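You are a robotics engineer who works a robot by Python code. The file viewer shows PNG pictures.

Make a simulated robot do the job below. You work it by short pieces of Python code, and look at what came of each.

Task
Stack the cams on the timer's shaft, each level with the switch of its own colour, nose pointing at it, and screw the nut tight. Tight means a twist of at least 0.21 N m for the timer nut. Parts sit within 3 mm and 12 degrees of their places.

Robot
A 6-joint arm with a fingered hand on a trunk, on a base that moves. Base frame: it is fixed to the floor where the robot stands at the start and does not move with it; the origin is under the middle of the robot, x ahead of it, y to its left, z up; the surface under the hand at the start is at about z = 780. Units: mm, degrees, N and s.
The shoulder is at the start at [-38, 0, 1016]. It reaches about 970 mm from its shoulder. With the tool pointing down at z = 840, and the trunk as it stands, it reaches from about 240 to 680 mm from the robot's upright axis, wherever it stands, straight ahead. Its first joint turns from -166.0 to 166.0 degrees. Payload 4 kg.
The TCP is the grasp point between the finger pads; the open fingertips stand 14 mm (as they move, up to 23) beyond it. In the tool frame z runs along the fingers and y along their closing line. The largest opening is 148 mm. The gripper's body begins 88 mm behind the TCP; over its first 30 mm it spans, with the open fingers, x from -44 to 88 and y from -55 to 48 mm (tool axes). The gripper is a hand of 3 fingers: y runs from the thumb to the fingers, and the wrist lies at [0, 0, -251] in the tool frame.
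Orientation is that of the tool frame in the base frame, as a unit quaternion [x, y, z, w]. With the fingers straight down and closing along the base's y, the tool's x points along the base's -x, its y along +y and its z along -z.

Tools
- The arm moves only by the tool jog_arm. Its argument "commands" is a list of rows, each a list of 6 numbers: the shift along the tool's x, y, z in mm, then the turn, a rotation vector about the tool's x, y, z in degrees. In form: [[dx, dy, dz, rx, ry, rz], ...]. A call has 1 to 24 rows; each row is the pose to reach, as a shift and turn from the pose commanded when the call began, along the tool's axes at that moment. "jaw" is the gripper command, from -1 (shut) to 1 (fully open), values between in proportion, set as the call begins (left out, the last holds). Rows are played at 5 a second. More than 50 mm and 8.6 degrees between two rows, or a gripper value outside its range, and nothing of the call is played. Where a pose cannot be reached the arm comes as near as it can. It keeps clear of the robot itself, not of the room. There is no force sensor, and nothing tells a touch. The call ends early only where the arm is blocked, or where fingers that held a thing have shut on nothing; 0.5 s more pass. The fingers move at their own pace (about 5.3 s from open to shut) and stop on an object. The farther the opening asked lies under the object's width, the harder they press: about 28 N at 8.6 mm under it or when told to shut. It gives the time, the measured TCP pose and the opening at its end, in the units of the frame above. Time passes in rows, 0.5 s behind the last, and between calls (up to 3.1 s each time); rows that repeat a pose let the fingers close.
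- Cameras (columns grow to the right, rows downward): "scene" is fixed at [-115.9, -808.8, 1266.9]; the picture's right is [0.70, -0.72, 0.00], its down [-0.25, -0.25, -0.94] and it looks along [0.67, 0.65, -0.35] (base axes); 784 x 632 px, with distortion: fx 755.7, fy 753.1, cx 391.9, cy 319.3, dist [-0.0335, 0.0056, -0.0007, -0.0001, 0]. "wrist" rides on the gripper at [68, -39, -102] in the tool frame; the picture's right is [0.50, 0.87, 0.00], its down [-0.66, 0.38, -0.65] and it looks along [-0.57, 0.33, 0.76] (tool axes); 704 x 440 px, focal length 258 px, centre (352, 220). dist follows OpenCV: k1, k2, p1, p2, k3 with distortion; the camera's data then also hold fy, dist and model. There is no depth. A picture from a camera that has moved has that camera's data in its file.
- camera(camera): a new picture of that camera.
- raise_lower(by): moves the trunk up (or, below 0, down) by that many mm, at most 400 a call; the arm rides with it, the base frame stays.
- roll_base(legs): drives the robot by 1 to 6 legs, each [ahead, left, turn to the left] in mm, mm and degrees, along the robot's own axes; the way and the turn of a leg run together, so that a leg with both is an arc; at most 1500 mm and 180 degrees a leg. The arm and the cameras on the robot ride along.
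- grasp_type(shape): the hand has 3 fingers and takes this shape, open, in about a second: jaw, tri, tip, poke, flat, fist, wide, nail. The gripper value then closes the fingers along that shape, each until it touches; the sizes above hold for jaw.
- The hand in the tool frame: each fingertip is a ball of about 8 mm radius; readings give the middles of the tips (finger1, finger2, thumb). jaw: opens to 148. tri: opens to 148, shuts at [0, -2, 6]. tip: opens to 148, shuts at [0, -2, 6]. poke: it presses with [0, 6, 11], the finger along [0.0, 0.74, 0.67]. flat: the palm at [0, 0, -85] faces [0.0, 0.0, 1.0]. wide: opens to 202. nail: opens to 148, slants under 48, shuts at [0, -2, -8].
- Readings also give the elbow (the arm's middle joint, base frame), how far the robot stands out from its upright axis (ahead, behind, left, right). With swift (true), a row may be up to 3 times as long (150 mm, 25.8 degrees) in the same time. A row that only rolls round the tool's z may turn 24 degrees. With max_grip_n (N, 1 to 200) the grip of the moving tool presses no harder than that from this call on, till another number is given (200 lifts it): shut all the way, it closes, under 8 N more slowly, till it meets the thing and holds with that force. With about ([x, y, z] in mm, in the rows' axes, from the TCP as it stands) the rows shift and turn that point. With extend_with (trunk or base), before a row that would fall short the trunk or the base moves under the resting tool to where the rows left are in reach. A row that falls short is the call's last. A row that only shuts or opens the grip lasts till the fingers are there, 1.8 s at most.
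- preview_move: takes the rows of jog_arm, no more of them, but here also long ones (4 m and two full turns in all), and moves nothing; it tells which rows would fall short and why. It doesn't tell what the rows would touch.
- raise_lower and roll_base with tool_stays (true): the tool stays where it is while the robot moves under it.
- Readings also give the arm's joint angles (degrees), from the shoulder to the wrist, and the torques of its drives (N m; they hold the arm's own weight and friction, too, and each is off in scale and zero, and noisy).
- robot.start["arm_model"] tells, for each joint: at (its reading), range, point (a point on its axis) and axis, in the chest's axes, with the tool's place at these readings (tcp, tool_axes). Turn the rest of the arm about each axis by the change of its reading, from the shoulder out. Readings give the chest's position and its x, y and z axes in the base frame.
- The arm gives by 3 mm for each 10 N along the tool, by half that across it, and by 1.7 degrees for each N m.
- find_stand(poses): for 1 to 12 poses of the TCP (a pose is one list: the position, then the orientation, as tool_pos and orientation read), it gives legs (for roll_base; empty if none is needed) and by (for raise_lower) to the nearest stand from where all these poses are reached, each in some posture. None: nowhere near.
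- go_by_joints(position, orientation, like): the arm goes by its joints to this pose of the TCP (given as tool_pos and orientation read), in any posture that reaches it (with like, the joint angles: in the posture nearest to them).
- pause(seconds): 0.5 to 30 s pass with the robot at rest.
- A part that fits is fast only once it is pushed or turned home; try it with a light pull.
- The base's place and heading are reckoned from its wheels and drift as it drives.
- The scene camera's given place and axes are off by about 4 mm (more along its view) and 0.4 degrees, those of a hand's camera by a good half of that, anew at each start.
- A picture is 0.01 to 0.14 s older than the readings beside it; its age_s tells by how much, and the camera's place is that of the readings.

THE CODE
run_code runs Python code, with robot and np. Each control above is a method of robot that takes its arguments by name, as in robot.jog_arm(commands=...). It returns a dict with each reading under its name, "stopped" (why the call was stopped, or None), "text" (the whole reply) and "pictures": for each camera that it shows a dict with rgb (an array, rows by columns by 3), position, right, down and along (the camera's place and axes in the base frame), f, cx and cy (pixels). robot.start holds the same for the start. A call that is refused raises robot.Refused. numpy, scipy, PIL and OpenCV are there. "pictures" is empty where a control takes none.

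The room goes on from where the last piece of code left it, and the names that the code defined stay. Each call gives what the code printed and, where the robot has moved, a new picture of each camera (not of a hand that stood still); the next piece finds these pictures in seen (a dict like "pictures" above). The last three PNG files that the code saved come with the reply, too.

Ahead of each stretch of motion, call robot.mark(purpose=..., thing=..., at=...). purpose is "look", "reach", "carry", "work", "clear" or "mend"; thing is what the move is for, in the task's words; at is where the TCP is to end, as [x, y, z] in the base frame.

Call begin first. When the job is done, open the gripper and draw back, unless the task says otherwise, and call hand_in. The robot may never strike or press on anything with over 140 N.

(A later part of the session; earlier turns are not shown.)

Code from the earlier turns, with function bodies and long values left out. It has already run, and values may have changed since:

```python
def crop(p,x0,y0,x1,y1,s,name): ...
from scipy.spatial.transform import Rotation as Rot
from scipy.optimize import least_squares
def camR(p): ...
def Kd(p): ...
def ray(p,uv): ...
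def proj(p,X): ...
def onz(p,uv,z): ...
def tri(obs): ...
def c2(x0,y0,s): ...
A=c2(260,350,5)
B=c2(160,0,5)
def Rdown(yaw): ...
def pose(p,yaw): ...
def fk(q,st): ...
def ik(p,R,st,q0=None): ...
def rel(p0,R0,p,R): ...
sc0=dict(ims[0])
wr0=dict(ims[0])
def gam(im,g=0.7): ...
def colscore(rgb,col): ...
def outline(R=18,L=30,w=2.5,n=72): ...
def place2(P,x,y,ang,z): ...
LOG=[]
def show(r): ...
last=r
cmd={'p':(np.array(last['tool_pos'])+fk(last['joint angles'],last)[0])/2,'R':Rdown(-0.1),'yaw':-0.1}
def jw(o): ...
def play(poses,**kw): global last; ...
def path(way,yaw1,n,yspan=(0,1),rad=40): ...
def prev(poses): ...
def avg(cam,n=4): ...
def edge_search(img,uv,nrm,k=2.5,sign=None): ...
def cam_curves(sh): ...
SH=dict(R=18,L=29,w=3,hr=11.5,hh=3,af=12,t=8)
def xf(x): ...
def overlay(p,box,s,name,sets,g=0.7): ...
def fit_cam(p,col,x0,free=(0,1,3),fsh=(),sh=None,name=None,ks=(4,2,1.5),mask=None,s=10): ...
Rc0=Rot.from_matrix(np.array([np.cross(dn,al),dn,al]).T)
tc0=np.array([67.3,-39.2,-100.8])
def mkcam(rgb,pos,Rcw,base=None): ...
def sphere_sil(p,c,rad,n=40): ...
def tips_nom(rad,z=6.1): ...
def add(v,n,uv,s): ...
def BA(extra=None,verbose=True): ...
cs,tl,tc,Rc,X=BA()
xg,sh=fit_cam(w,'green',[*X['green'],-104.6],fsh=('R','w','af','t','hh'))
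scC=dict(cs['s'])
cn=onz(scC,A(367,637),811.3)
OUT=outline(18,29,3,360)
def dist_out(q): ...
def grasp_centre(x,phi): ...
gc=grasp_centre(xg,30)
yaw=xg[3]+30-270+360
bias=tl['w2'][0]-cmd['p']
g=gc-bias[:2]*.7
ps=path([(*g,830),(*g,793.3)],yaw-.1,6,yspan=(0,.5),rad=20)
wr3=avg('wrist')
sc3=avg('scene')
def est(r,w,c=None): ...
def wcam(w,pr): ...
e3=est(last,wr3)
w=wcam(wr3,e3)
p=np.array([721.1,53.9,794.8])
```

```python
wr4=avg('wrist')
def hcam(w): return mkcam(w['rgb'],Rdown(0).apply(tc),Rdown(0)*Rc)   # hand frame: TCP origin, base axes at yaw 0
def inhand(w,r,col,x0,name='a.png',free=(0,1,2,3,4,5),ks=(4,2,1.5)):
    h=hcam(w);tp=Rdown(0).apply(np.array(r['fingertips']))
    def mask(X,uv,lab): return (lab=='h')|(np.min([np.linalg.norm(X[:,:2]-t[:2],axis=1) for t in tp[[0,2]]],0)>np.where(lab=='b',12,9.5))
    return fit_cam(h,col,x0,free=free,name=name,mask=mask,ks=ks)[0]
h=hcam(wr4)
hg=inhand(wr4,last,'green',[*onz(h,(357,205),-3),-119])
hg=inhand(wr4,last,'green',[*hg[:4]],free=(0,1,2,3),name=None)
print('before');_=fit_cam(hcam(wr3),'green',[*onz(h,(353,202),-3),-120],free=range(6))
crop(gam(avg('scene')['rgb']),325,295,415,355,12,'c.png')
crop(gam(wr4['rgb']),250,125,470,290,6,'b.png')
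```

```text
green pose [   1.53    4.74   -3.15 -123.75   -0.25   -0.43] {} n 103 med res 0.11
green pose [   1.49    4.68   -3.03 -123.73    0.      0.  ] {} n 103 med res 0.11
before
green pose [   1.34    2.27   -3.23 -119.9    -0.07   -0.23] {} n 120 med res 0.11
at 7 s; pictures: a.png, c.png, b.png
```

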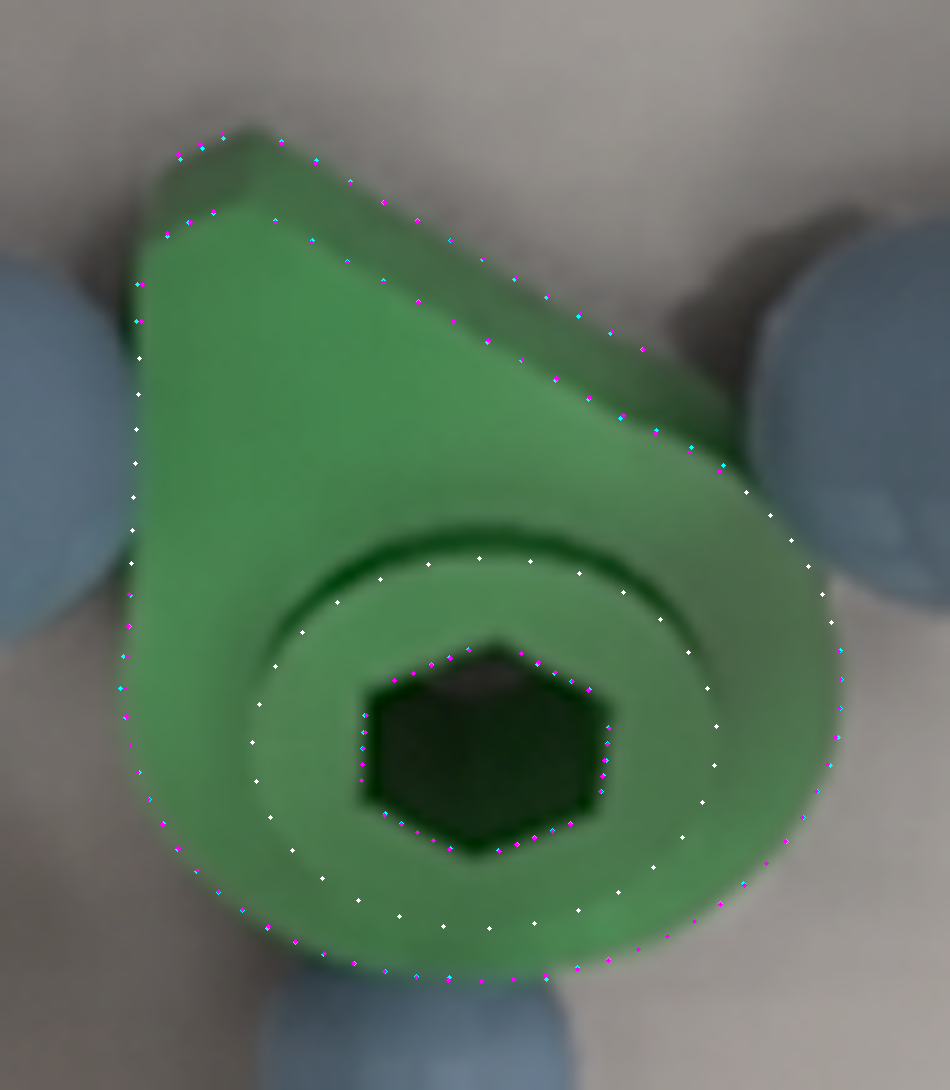

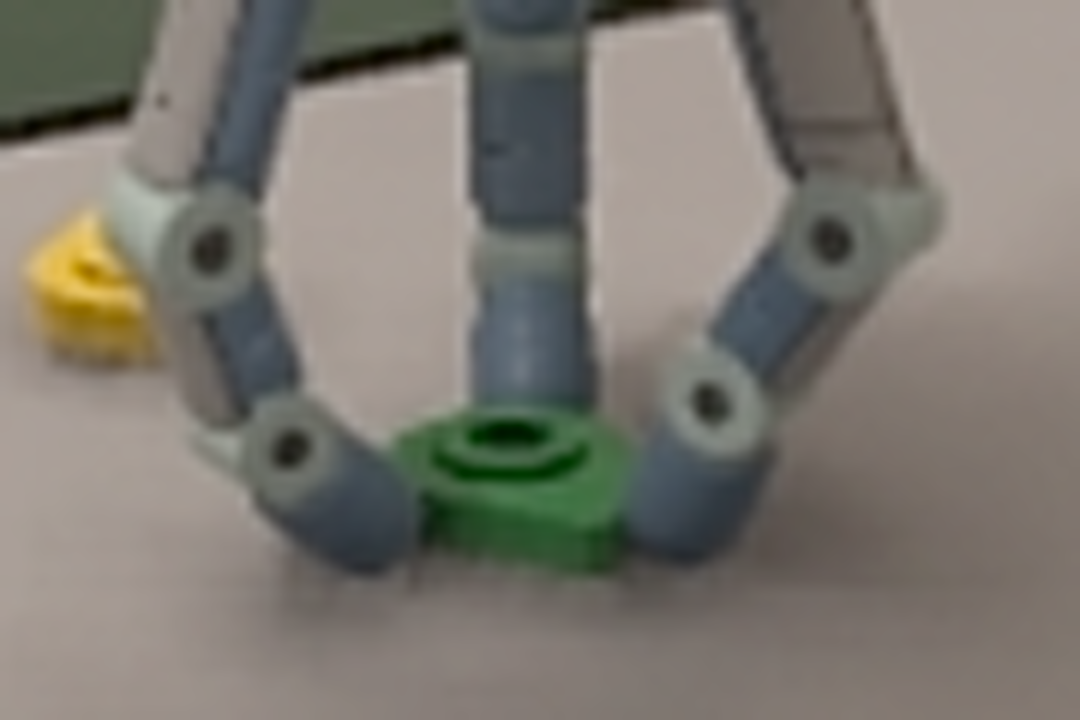

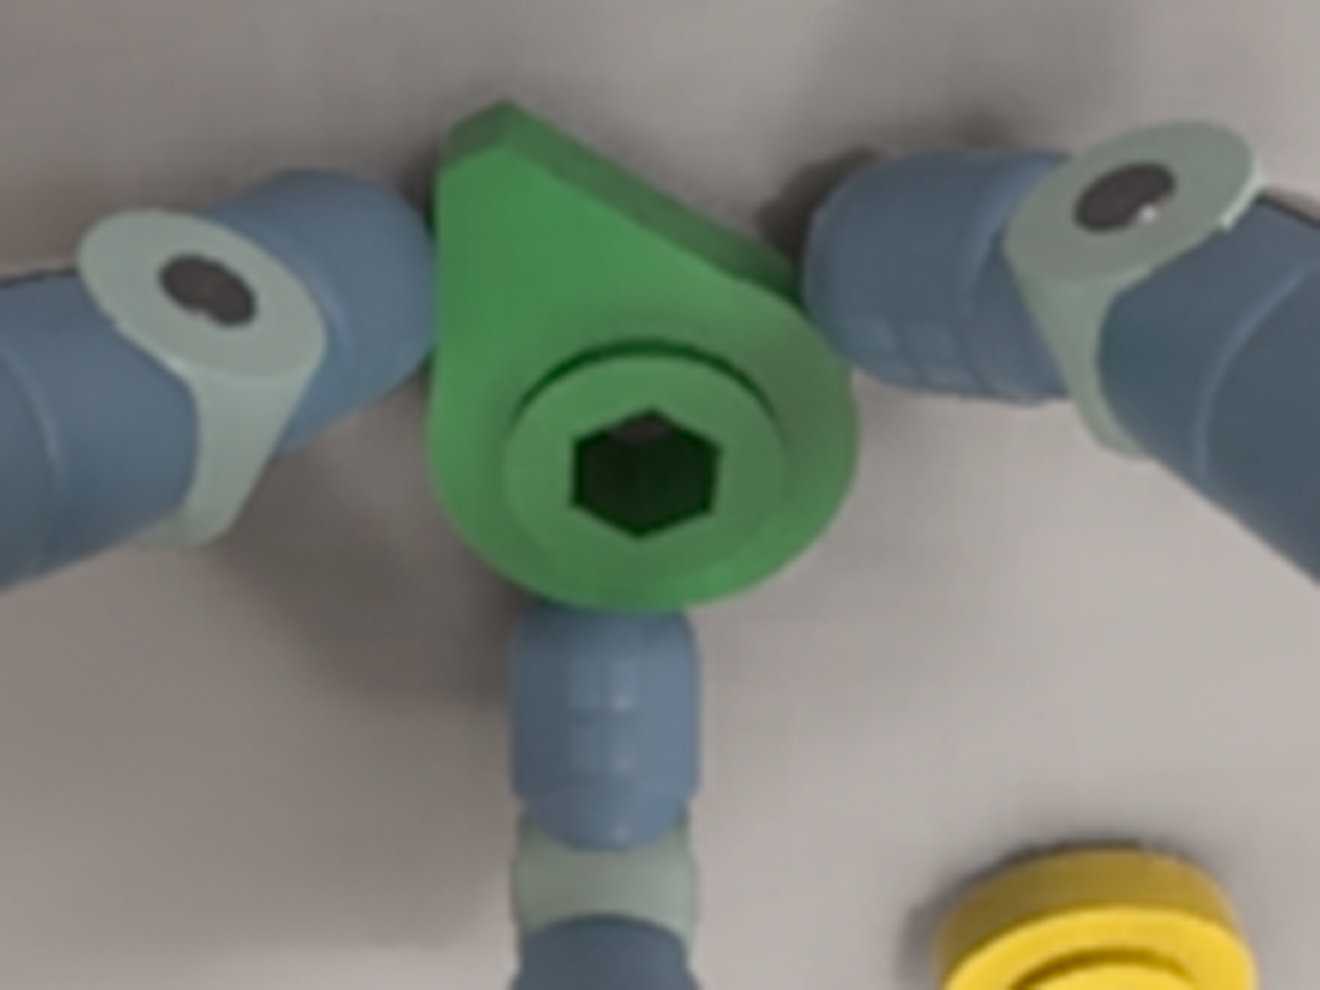

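```python
w0C=dict(cs['w0']);w0C['rgb']=wr0['rgb']
SX=X['collar'][:2].copy();TA=np.degrees(np.arctan2(*(X['cornerF']-X['cornerL'])[[1,0]]));print(SX,TA,np.degrees(np.arctan2(*(X['cornerF']-X['cornerR'])[[1,0]]))-90)
TA=-14.0
DIR=dict(green=TA+150,red=TA+270,yellow=TA+90,blue=TA+330);LEV=dict(green=0,red=1,yellow=2,blue=3)
def loc(P,col): 
    d=np.array(P)[:2]-SX;a=np.radians(DIR[col]);return np.array([d@[np.cos(a),np.sin(a)],d@[-np.sin(a),np.cos(a)]])
for col,z,L in [('green',832.2,[(652,57),(738,28),(768,120),(684,152)]),('yellow',860.2,[(650,327),(724,394),(680,457),(602,386)]),('blue',874.2,[(132,251),(211,223),(263,312),(185,342)])]:
    print(col,[loc(onz(w0C,B(*uv),z),col) for uv in L])
for col in DIR: print(col,loc(X[col[0]+'ball'],col))
Z0=817.6
def switch_pts(col,n=12):
    zc=Z0+7+14*LEV[col];a=np.linspace(0,2*np.pi,2*n,endpoint=False);P=[]
    for dz in (-3,3): P.append(place2(np.c_[34.3+3.5*np.cos(a),3.5*np.sin(a)],*SX,DIR[col],zc+dz))
    t=np.linspace(-1,1,n);o=np.ones(n);sq=np.r_[np.c_[t,o],np.c_[t,-o],np.c_[o,t],np.c_[-o,t]]*[11,10]+[57.5,0]
    for dz in (-6,6): P.append(place2(sq,*SX,DIR[col],zc+dz))
    return np.concatenate(P)
allsw=np.concatenate([switch_pts(c,6) for c in DIR])
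overlay(scC,[295,360,430,455],10,'a.png',[(proj(scC,allsw),(255,0,255))])
overlay(w0C,[175,0,325,100],9,'b.png',[(proj(w0C,allsw),(255,0,255))])
# finger joints from the pins
t4=mkcam(None,tc,Rc);J=c2(250,125,6)
for n,th,sg,uvs in [('thumb',270,1,[J(208,290),(197,192)]),('f1',30,-1,[J(1125,197),(507,193)])]:
    u=np.array([np.cos(np.radians(th)),np.sin(np.radians(th)),0]);nn=sg*np.array([-u[1],u[0],0])
    for uv in uvs:
        o,v=ray(t4,uv);P=o+v*(10-o@nn)/(v@nn);print(n,P@u,P[2])
```

```text
[ 454.28 -201.46] -13.846911879113838 -14.17518551403353
green [array([47.94,  8.82]), array([68.69,  8.2 ]), array([69.11, -9.09]), array([47.8 , -9.31])]
yellow [array([47.88,  8.96]), array([69.07,  9.73]), array([69.81, -9.28]), array([46.8 , -9.43])]
blue [array([67.65, -8.97]), array([47.77, -8.62]), array([47.2 ,  8.87]), array([67.91,  9.13])]
green [34.42 -0.39]
red [34.   0.2]
yellow [34.53 -0.45]
blue [34.65  0.13]
thumb 33.596328764378654 -16.235553673810585
thumb 52.67962044023288 -42.000891935199306
f1 42.44323667579723 -12.507762573369106
f1 53.49577193489332 -42.75093983464512
at 7 s; pictures: a.png, b.png
```

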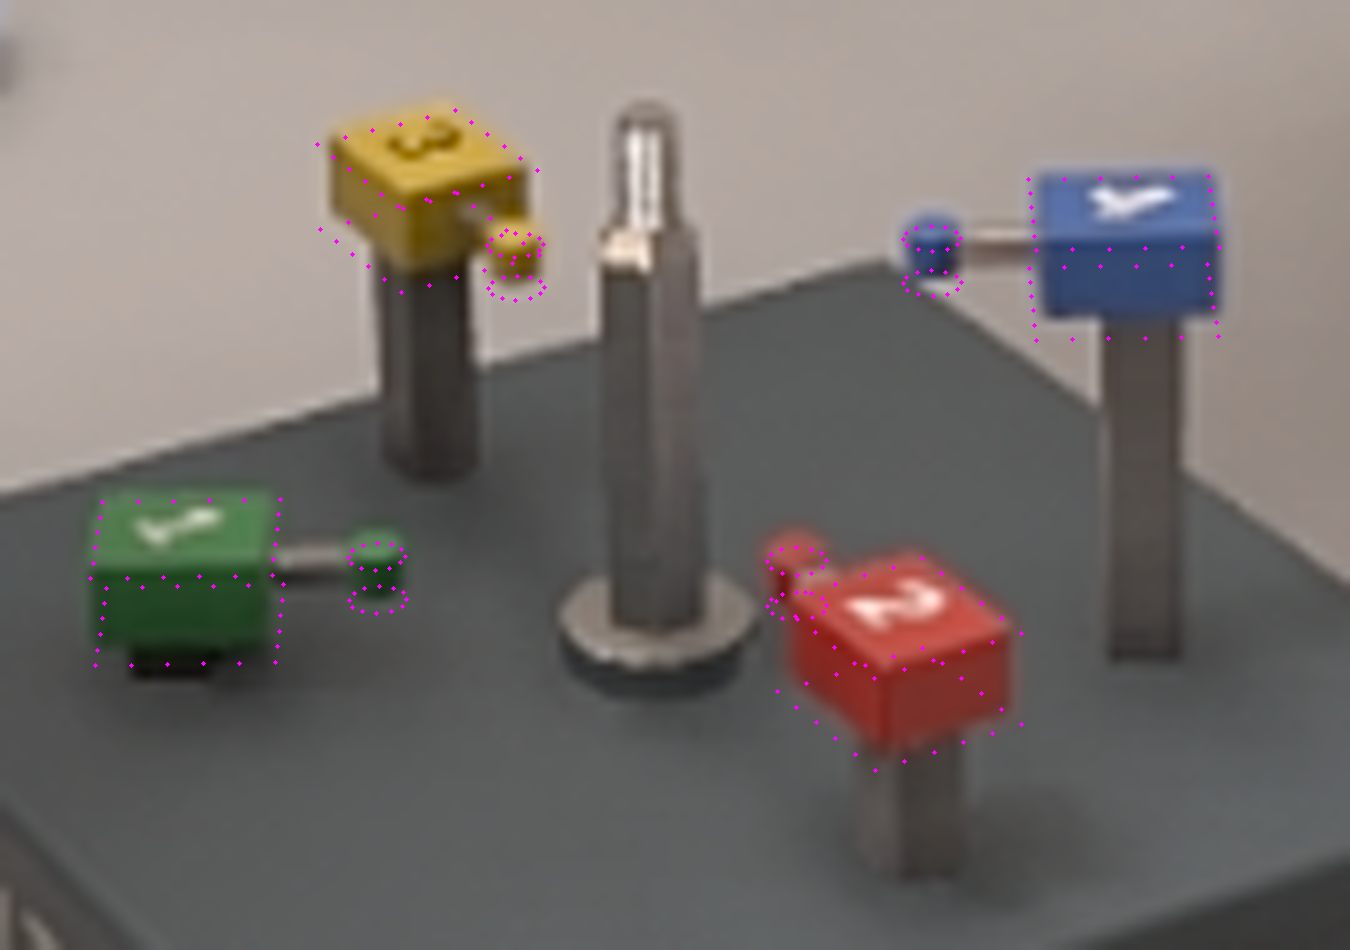

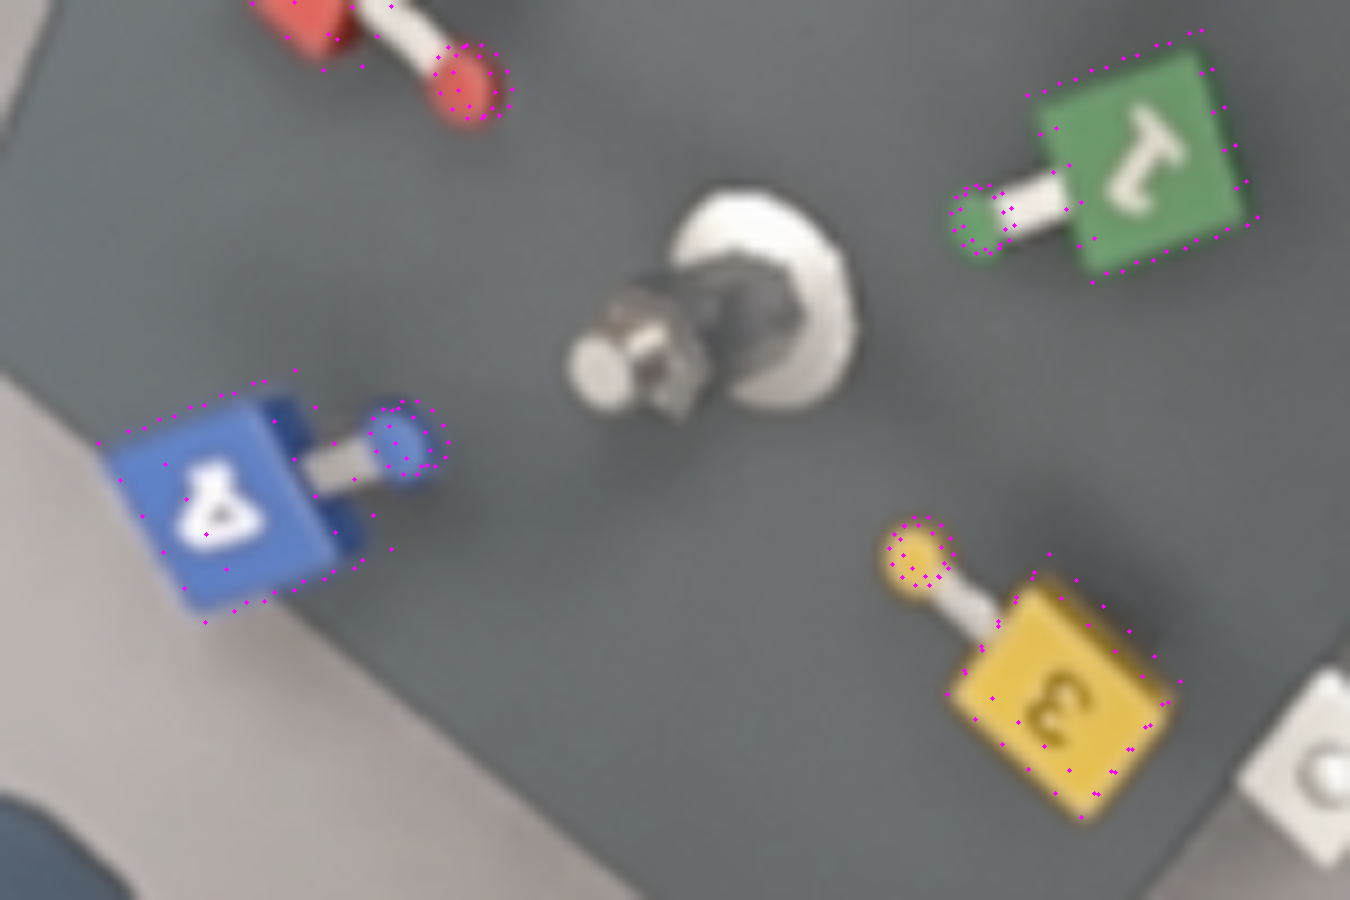

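```python
Z0=819.4
def sd_switch(P,col):
    a=np.radians(DIR[col]);d=P[:,:2]-SX;u=d@[np.cos(a),np.sin(a)];v=d@[-np.sin(a),np.cos(a)];z=P[:,2]-(Z0+7+14*LEV[col])
    def box(c,h):
        q=np.abs(np.c_[u,v,z]-c)-h;return np.linalg.norm(np.maximum(q,0),axis=1)+np.minimum(q.max(1),0)
    cyl=np.hypot(np.maximum(np.hypot(u-34.5,v)-3.5,0),np.maximum(np.abs(z)-3,0))
    return np.min([box([58,0,0],[10.5,9,5.5]),box([41,0,0],[7,2.5,1.5]),cyl,box([58,0,-50],[5,6,50])],0)
def finger_pts(tips,dr=0):
    out=[]
    for i,t in enumerate(np.array(tips,float)):
        r=np.hypot(*t[:2]);u=np.r_[t[:2]/r,0];r+=dr
        ch=[(r,t[2]),(r+10,-16),(53+.6*(r-23),-42),(40,-85)] if i==2 else [(r,t[2]),(r+15.5,-12.5),(54+.6*(r-27),-42),(40,-85)]
        Q=[u*a+[0,0,b] for a,b in ch]
        out.append(np.concatenate([np.linspace(Q[k],Q[k+1],15) for k in range(3)]))
    return out
def place_pose(h,col):
    yaw=(DIR[col]-h[3]+270)%360-270
    p=np.r_[SX,Z0+14*(LEV[col]+1)]-Rot.from_euler('z',yaw,degrees=True).apply(h[:3]);return p,yaw
def clearance(tips,p,yaw,dr=0):
    for n,Fp in zip(('f1','f2','th'),finger_pts(tips,dr)):
        W=np.concatenate([Rdown(yaw).apply(Fp)+p+[0,0,dz] for dz in range(0,70,2)])
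        print('  ',n,{c:round(float(sd_switch(W,c).min()-9.2),1) for c in DIR})
pp,yy=place_pose(hg,'green');print(pp,yy);clearance(last['fingertips'],pp,yy)
for ang_ in (-56,-59,-62,-65):
    pp,yy=place_pose(np.array([-.3,4.6,-3,ang_]),'green');print(ang_,pp,yy);clearance(last['fingertips'],pp,yy)
```

```text
[ 449.95 -199.16  836.43] -100.2666153930827
   f1 {'green': 25.7, 'red': 47.7, 'yellow': -1.8, 'blue': 35.5}
   f2 {'green': 42.8, 'red': 2.5, 'yellow': 44.2, 'blue': 6.6}
   th {'green': 5.6, 'red': 31.0, 'yellow': 32.3, 'blue': 47.3}
-56 [ 453.03 -197.02  836.4 ] -168.0
   f1 {'green': 44.2, 'red': 31.3, 'yellow': 28.4, 'blue': 5.8}
   f2 {'green': 24.6, 'red': 11.3, 'yellow': 42.8, 'blue': 35.0}
   th {'green': 5.9, 'red': 47.8, 'yellow': 3.3, 'blue': 47.2}
-59 [ 452.8 -197.1  836.4] -165.0
   f1 {'green': 43.7, 'red': 32.3, 'yellow': 27.3, 'blue': 7.5}
   f2 {'green': 25.8, 'red': 9.8, 'yellow': 43.3, 'blue': 34.0}
   th {'green': 4.5, 'red': 47.4, 'yellow': 4.9, 'blue': 47.6}
-62 [ 452.58 -197.18  836.4 ] -162.0
   f1 {'green': 43.2, 'red': 33.2, 'yellow': 26.2, 'blue': 9.0}
   f2 {'green': 26.9, 'red': 8.3, 'yellow': 43.8, 'blue': 33.1}
   th {'green': 3.0, 'red': 47.0, 'yellow': 6.4, 'blue': 48.0}
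-65 [ 452.36 -197.28  836.4 ] -159.0
   f1 {'green': 42.7, 'red': 34.2, 'yellow': 25.0, 'blue': 10.5}
   f2 {'green': 28.1, 'red': 6.7, 'yellow': 44.3, 'blue': 32.1}
   th {'green': 1.6, 'red': 46.5, 'yellow': 7.9, 'blue': 48.3}
at 7 s; pictures: none, as the robot has not moved
```

```python
robot.mark(purpose='mend',thing='green cam',at=[716.7,56.7,794.8])
pa=cmd['p'].copy();pb=np.array([716.7,56.7,794.8]);ya=cmd['yaw'];yb=-45.7
ps=[(pa,ya)]+[(pa+(pb-pa)*f+[0,0,min(4,8*np.sin(np.pi*f))],ya+(yb-ya)*f) for f in np.linspace(0,1,9)[1:]]
ps[-1]=(pb+[0,0,2],yb);ps.append((pb,yb))
r=play(ps,jaw=jw(64))
```

```text
# 3 t 10.9 stopped None pos [717.2, 58.8, 796.3] err [0.5 2.1 1.5] rot err [-0.26 -0.02 -0.1 ] open 64.7 
  tips [[34.9, 19.9, 5.9], [-34.4, 19.5, 6.0], [0.1, -39.2, 6.4]] 
  q [-12.4, 46.8, 0.0, 62.2, -3.0, 60.4, -30.5] tau [-1.41, -25.62, 0.51, -8.17, 0.22, 0.26, -0.04]
at 11 s; pictures: scene, wrist
```

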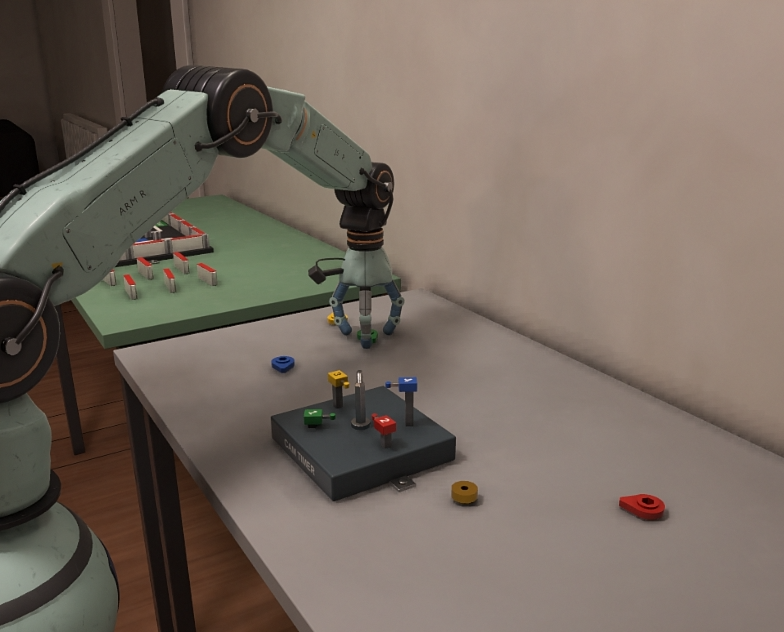

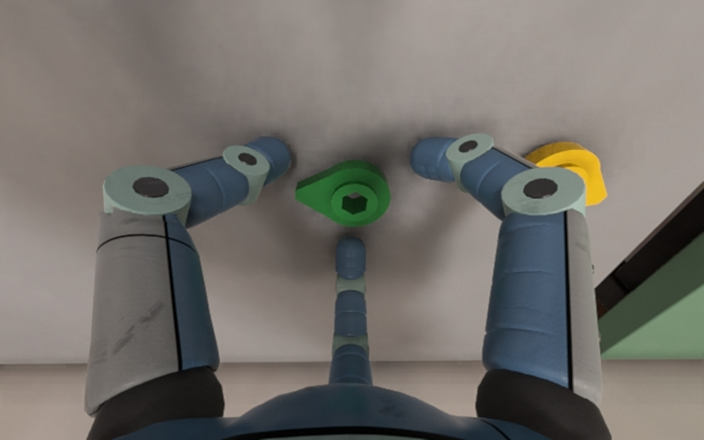

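```python
wr5=avg('wrist');e5=est(last,wr5);e4=est(LOG[2][1],wr4,LOG[2][0])
h=hcam(wr5)
h5,_=fit_cam(h,'green',[*onz(h,(354,203),-4),-60],free=range(6),name='a.png')
h5,_=fit_cam(h,'green',h5[:4],free=range(4))
w=wcam(wr5,e5);x5,_=fit_cam(w,'green',[*onz(w,(354,203),792),-107],free=range(4))
w=wcam(wr4,e4);x4,_=fit_cam(w,'green',[*onz(w,(357,205),792),-108],free=range(4))
```

```text
est-cmd [[0.5, 2.1, 1.5], [0.7, 0.7, 0.5], [0.2, 0.9, -0.5]] mean [0.44 1.25 0.49] rot [-0.23  0.02 -0.12]
est-cmd [[-2.2, 0.8, 0.1], [-1.7, 0.8, -0.0], [-1.8, 0.8, 0.1]] mean [-1.91  0.8   0.04] rot [-0.26 -0.21 -0.09]
green pose [  2.05   3.45  -3.65 -65.19   0.7   -0.21] {} n 125 med res 0.19
green pose [  1.98   3.44  -3.5  -65.58   0.     0.  ] {} n 126 med res 0.18
green pose [ 720.95   58.91  791.83 -111.19    0.      0.  ] {} n 125 med res 0.19
green pose [ 719.43   59.64  791.67 -108.3     0.      0.  ] {} n 118 med res 0.13
at 11 s; pictures: a.png
```

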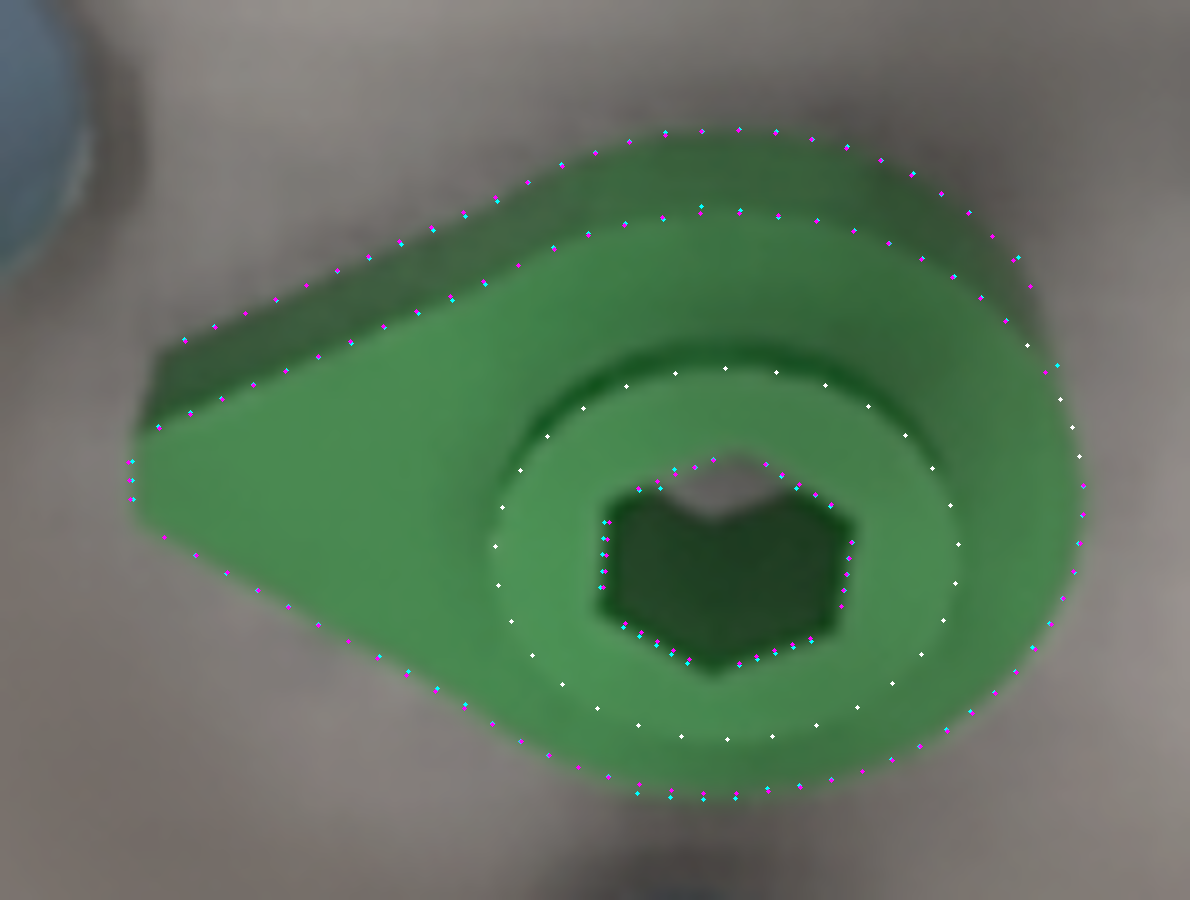

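```python
for w,x0 in ((wr3,[1.34,2.27,-3.2,-120]),(wr5,[2,3.4,-3.5,-65.5])):
    h=hcam(w);x,sh=fit_cam(h,'green',x0,free=(0,1,3),fsh=('R','L','w','af','hh','t'),ks=(2,1.5))
    P,T,lab=cam_curves(sh);Xw=xf(x).apply(P)+x[:3];uv=proj(h,Xw);t=proj(h,Xw+.1*xf(x).apply(T))-uv;t/=np.linalg.norm(t,axis=1)[:,None]
    e,m,ok=edge_search(h['rgb'].astype(float),uv,np.c_[t[:,1],-t[:,0]],2)
    for L in 'oh':
        out=[]
        for i in np.where((lab==L)&ok)[0]:
            q=xf(x).inv().apply(onz(h,e[i],Xw[i,2])-x[:3]);out.append((int(np.degrees(np.arctan2(P[i,1],P[i,0]))),round(float((q-P[i])@np.cross(T[i],[0,0,1])),2)))
        print(L,sorted(out))
```

```text
green pose [   1.32    2.24   -3.2  -119.91    0.      0.  ] {'R': 18.02, 'L': 29.87, 'w': 2.45, 'af': 12.01, 'hh': 3.03, 't': 7.91} n 120 med res 0.11
o [(-177, -0.07), (-171, -0.07), (-165, -0.07), (-160, 0.0), (-154, -0.0), (-148, -0.06), (-143, -0.06), (-137, -0.06), (-131, -0.05), (-125, 0.0), (-120, -0.05), (-114, 0.05), (-108, -0.0), (-103, 0.05), (-97, 0.29), (-91, -0.1), (-86, 0.05), (-80, 0.14), (-74, 0.15), (-69, 0.15), (-63, 0.25), (-57, 0.2), (-51, -0.05), (-45, -0.25), (-40, -0.2), (-35, -0.15), (-30, -0.1), (-26, -0.15), (-22, -0.1), (-18, -0.1), (-15, -0.0), (-12, 0.05), (-9, 0.09), (-7, 0.14), (-2, 0.0), (0, 0.09), (2, 0.04), (7, 0.09), (9, 0.09), (12, 0.0), (15, -0.05), (18, 0.0), (22, 0.05), (26, -0.09), (30, -0.14), (35, -0.14), (40, -0.15), (45, 0.0), (51, 0.15), (57, 0.15), (63, 0.0), (69, 0.05), (74, -0.11), (80, -0.11), (86, -0.12), (91, 0.06), (97, 0.0), (103, 0.0), (108, -0.2), (114, -0.07), (120, -0.21), (125, 0.43), (131, 0.36), (137, 0.44), (143, 0.29), (148, 0.3), (154, 0.22), (160, 0.29), (165, -0.07), (171, -0.14), (177, 0.0)]
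h [(-170, 0.0), (-161, 0.06), (-138, -0.0), (-129, 0.0), (-120, 0.05), (-110, -0.05), (-101, -0.05), (-78, -0.0), (-69, -0.06), (-59, -0.0), (-50, -0.06), (-41, -0.06), (-18, -0.0), (-9, 0.11), (0, -0.0), (9, -0.0), (18, 0.06), (41, -0.0), (50, 0.0), (59, 0.05), (69, 0.0), (78, 0.05), (101, -0.0), (110, -0.06), (119, -0.06), (129, 0.0), (138, 0.06), (161, 0.0), (170, -0.06), (180, 0.0)]
green pose [  2.13   3.44  -3.5  -65.61   0.     0.  ] {'R': 18.1, 'L': 29.73, 'w': 2.33, 'af': 12.19, 'hh': 3.22, 't': 7.83} n 126 med res 0.12
o [(-177, -0.05), (-171, -0.05), (-165, 0.0), (-159, -0.1), (-154, -0.05), (-148, 0.1), (-142, 0.63), (-131, 0.0), (-125, -0.0), (-119, 0.05), (-114, -0.0), (-108, 0.05), (-102, -0.0), (-97, 0.1), (-91, -0.1), (-85, 0.16), (-79, -0.05), (-74, -0.05), (-68, 0.05), (-62, 0.05), (-57, 0.05), (-51, -0.05), (-45, -0.15), (-40, -0.21), (-35, -0.1), (-30, -0.05), (-25, -0.1), (-21, -0.05), (-18, -0.0), (-14, 0.05), (-11, 0.05), (-9, 0.16), (-6, 0.21), (-2, 0.0), (0, 0.0), (2, -0.0), (6, 0.06), (9, 0.13), (11, 0.06), (14, 0.06), (18, -0.06), (21, -0.06), (25, -0.07), (30, -0.2), (35, -0.26), (40, -0.33), (45, -0.33), (51, -0.2), (57, 0.0), (62, -0.07), (68, -0.0), (74, 0.0), (79, 0.74), (85, 0.6), (91, 0.52), (97, 0.53), (102, -0.15), (108, -0.07), (114, 0.07), (119, 0.14), (125, 0.14), (131, 0.07), (137, 0.0), (142, -0.07), (148, 0.0), (154, 0.0), (159, -0.06), (165, -0.06), (171, -0.0), (177, 0.11)]
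h [(-170, -0.1), (-161, -0.05), (-138, -0.11), (-129, -0.0), (-120, -0.17), (-101, 0.05), (-78, 0.11), (-69, 0.06), (-59, 0.4), (-50, -0.34), (-41, -0.0), (-18, 0.1), (-9, 0.1), (0, 0.05), (9, 0.0), (18, 0.0), (41, 0.06), (50, 0.0), (59, -0.0), (69, 0.0), (78, 0.0), (101, -0.06), (110, 0.0), (119, 0.0), (129, 0.0), (138, -0.0), (161, -0.05), (170, -0.0), (180, -0.0)]
at 11 s; pictures: none, as the robot has not moved
```

```python
def cam_curves(sh):
    R,L,w,hr,hh,af=sh['R'],sh['L'],sh['w'],sh['hr'],sh['hh'],sh['af']
    P=[];T=[];lab=[];a0=np.radians(47)
    for a in np.linspace(a0,2*np.pi-a0,48): P.append([R*np.cos(a),R*np.sin(a),-hh]);T.append([-np.sin(a),np.cos(a),0]);lab.append('o')
    for s in (1,-1):
        a=np.array([L,s*w,-hh]);b=np.array([R*np.cos(a0),s*R*np.sin(a0),-hh]);t=s*(b-a)/np.linalg.norm(b-a)
        for f in np.linspace(.08,.92,12): P.append(a+(b-a)*f);T.append(t);lab.append('o')
    for f in (-.5,0,.5): P.append([L,f*w,-hh]);T.append([0,1,0]);lab.append('o')
    n=len(P)
    for i in range(n): P.append(np.array(P[i])-[0,0,sh['t']]);T.append(T[i]);lab.append('b')
    for k in range(6):
        a=np.radians(60*k);nn=np.array([np.cos(a),np.sin(a),0]);t=np.array([-np.sin(a),np.cos(a),0])
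        for f in (-2,-1,0,1,2): P.append(nn*af/2+t*f);T.append(t);lab.append('h')
    for a in np.linspace(0,2*np.pi,30,endpoint=False): P.append([hr*np.cos(a),hr*np.sin(a),0]);T.append([-np.sin(a),np.cos(a),0]);lab.append('u')
    return np.array(P,float),np.array(T,float),np.array(lab)
SH.update(R=18.03,L=29.8,w=2.6,af=12.05,t=7.9,hh=3.03)
p=cmd['p']+Rot.from_euler('z',-45.7,degrees=True).apply([1.0,0,0]);p[2]=794.4
robot.mark(purpose='reach',thing='green cam',at=list(map(float,p)))
r=play([(p,-49.7)]*3,jaw=-1,max_grip_n=14)
wr6=avg('wrist');e6=est(last,wr6)
hg=inhand(wr6,last,'green',[*onz(hcam(wr6),(357,204),-3),-59])
pp,yy=place_pose(hg,'green');print(pp,yy);clearance(last['fingertips'],pp,yy)
```

```text
# 4 t 12.0 stopped None pos [717.4, 58.9, 796.0] err [0.   2.92 1.6 ] rot err [-0.15 -0.06  0.05] open 43.1 
  tips [[27.5, 15.0, 5.2], [-26.7, 14.7, 6.2], [0.3, -27.0, 6.0]] 
  q [-12.4, 46.8, 0.0, 62.3, -3.0, 60.2, -26.6] tau [-1.92, -23.77, 0.63, -7.21, 0.22, 0.56, -0.05]
est-cmd [[0.0, 2.9, 1.6], [0.0, 1.5, 0.5], [-1.5, 3.3, 1.3]] mean [-0.49  2.56  1.14] rot [-0.19 -0.04  0.03]
green pose [  1.65   3.04  -2.89 -61.42   0.55  -0.18] {} n 119 med res 0.19
[ 454.95 -198.06  836.29] -162.5762691759711
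   f1 {'green': 49.5, 'red': 37.6, 'yellow': 30.2, 'blue': 9.6}
   f2 {'green': 30.1, 'red': 6.3, 'yellow': 46.8, 'blue': 32.8}
   th {'green': 5.8, 'red': 50.0, 'yellow': 3.3, 'blue': 49.4}
at 12 s; pictures: scene, wrist, a.png
```

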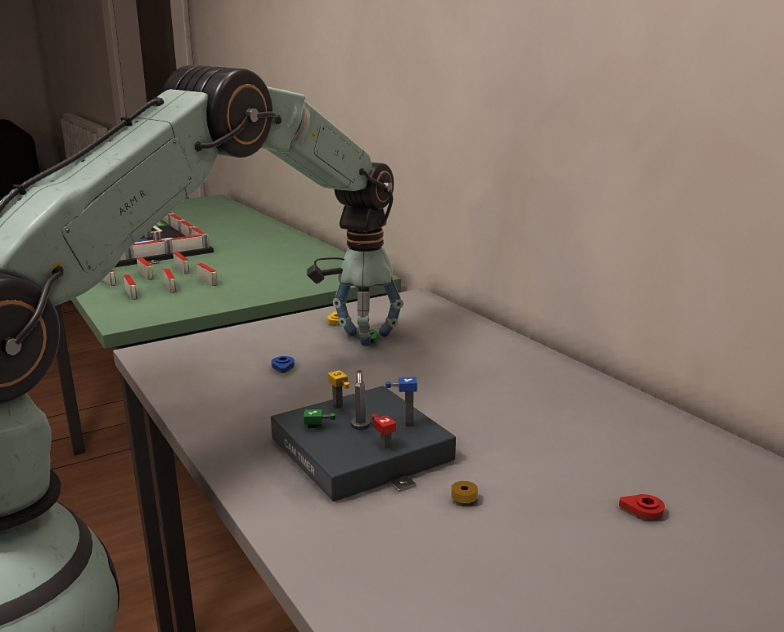

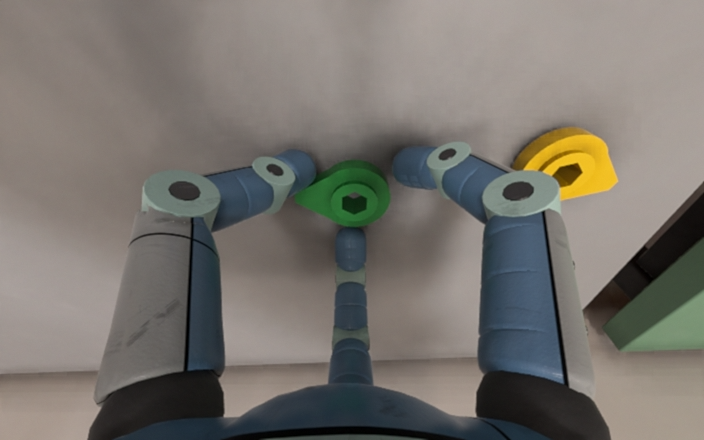

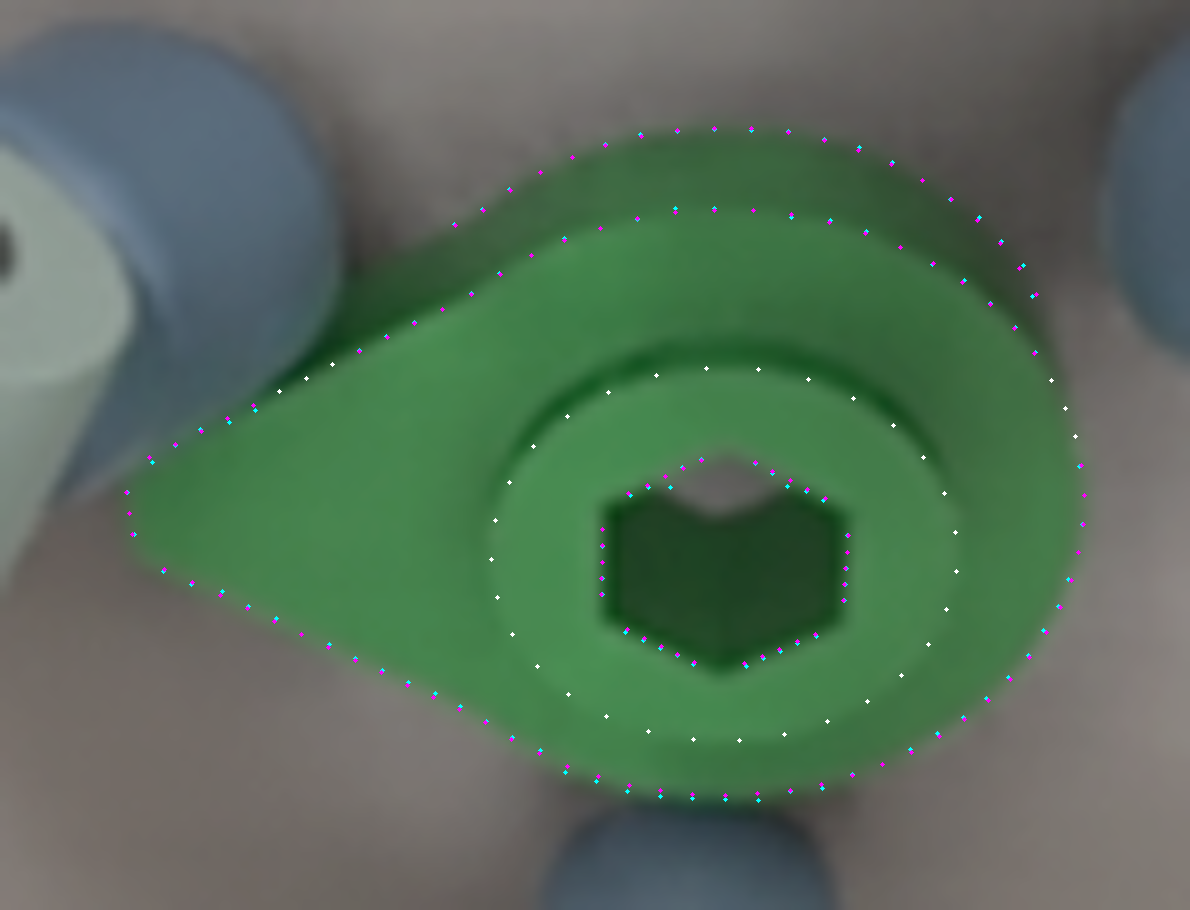

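```python
p=cmd['p']+[0,0.7,0.6]
r=play([(p,-49.7)]*2,jaw=-1)
wr6=avg('wrist');e6=est(last,wr6)
hg=inhand(wr6,last,'green',[*onz(hcam(wr6),(357,204),-3),-59])
pp,yy=place_pose(hg,'green');print(pp,yy);clearance(last['fingertips'],pp,yy)
```

```text
# 5 t 12.9 stopped None pos [715.8, 58.1, 794.1] err [-1.6   1.42 -0.9 ] rot err [-0.21  0.1   0.05] open 33.3 
  tips [[22.0, 12.9, 4.9], [-22.3, 13.0, 4.7], [0.1, -19.6, 5.3]] 
  q [-12.4, 46.9, 0.0, 62.3, -3.0, 60.2, -26.6] tau [-1.42, -23.98, 0.64, -9.04, 0.31, 0.45, 0.04]
est-cmd [[-1.6, 1.4, -0.9], [-0.3, 0.8, -1.4], [-1.2, 3.0, -1.2]] mean [-1.01  1.74 -1.15] rot [-0.24  0.05  0.  ]
green pose [  1.36   5.8   -1.76 -53.91  -0.9    0.54] {} n 94 med res 0.13
[ 454.63 -195.52  835.16] -170.08807197857038
   f1 {'green': 43.3, 'red': 31.9, 'yellow': 27.1, 'blue': 6.8}
   f2 {'green': 22.4, 'red': 11.8, 'yellow': 39.5, 'blue': 33.5}
   th {'green': 9.2, 'red': 46.3, 'yellow': -0.2, 'blue': 43.8}
at 13 s; pictures: scene, wrist, a.png
```

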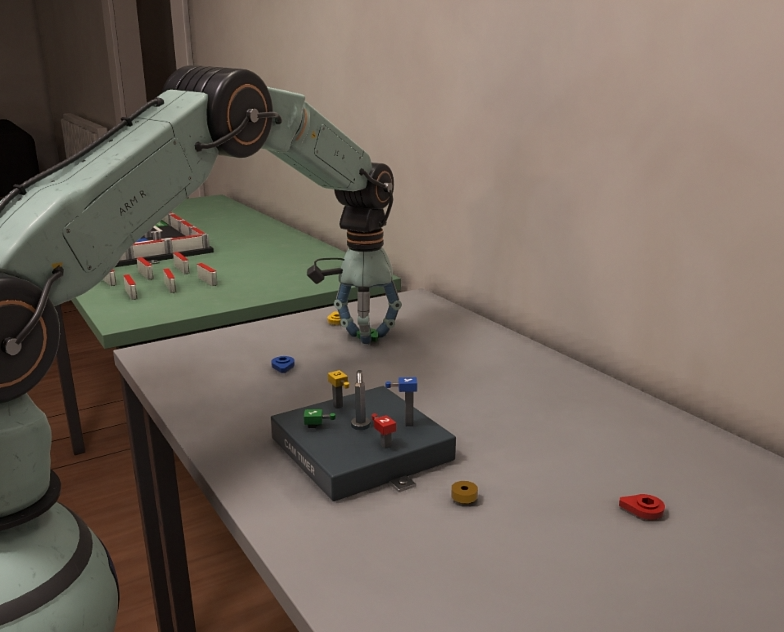

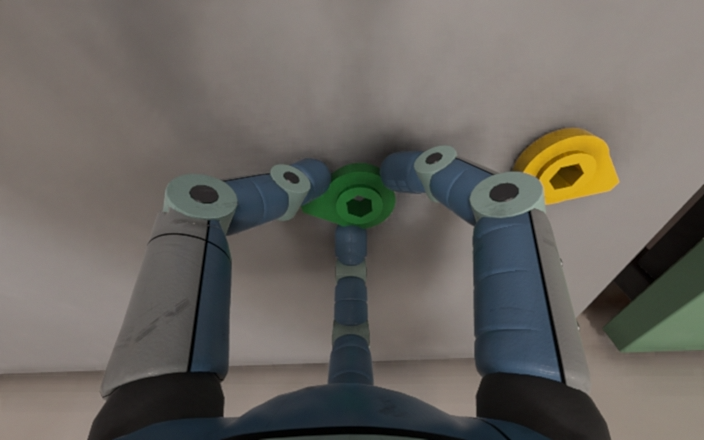

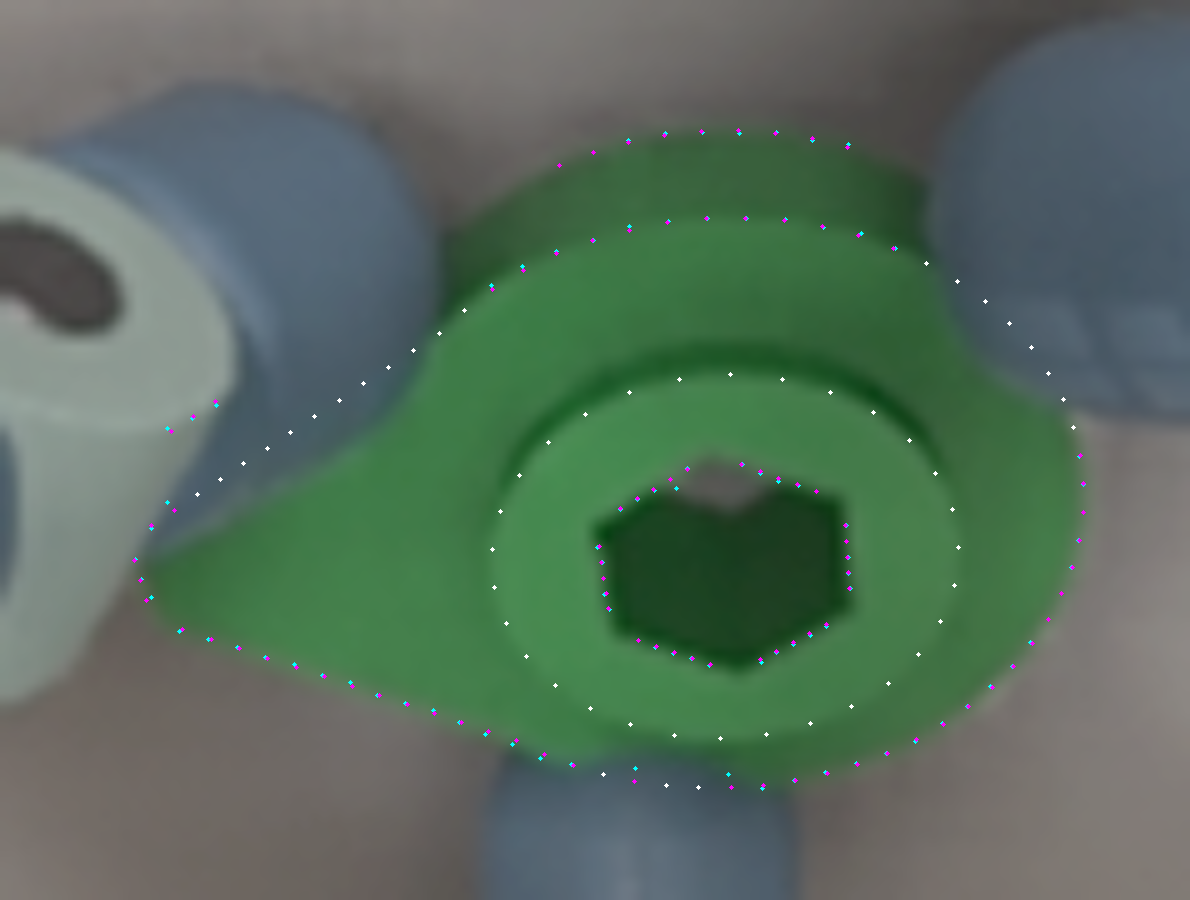

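```python
tc=tc+np.array([1.2,-0.7,-1.8])
hg=inhand(wr6,last,'green',[*onz(hcam(wr6),(359,207),0),-54],name=None)
r=robot.pause(seconds=1.5);last=r;show(r)
wr7=avg('wrist');e7=est(last,wr7)
hg=inhand(wr7,last,'green',hg)
pp,yy=place_pose(hg,'green');print(pp,yy);clearance(last['fingertips'],pp,yy)
crop(gam(avg('scene')['rgb']),325,295,415,355,12,'c.png')
```

```text
green pose [  0.13   5.08   0.09 -54.04  -0.99   0.52] {} n 93 med res 0.13
{'t': 14.4, 'stopped': None, 'tool_pos': [716.0, 58.1, 794.1], 'orientation': [0.42, 0.908, -0.002, 0.0], 'opening': 32.8, 'fingertips': [[22.0, 12.9, 4.9], [-22.3, 13.0, 4.7], [0.2, -18.4, 5.5]], 'joint angles': [-12.4, 46.9, 0.0, 62.2, -3.0, 60.3, -26.7], 'joint torques': [-1.24, -25.29, 0.49, -8.48, 0.31, 0.26, 0.01]}
est-cmd [[-1.4, 1.4, -0.9], [-0.0, 0.9, -0.8], [-1.0, 3.0, -1.1]] mean [-0.8   1.76 -0.94] rot [-0.23  0.06  0.03]
green pose [  0.34   5.47   0.19 -53.57  -0.72   0.51] {} n 91 med res 0.12
[ 453.72 -196.02  833.21] -170.4317424821768
   f1 {'green': 42.7, 'red': 30.8, 'yellow': 27.3, 'blue': 5.8}
   f2 {'green': 22.6, 'red': 12.2, 'yellow': 40.3, 'blue': 34.3}
   th {'green': 8.5, 'red': 44.6, 'yellow': 0.5, 'blue': 42.6}
at 14 s; pictures: scene, wrist, a.png, c.png
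```

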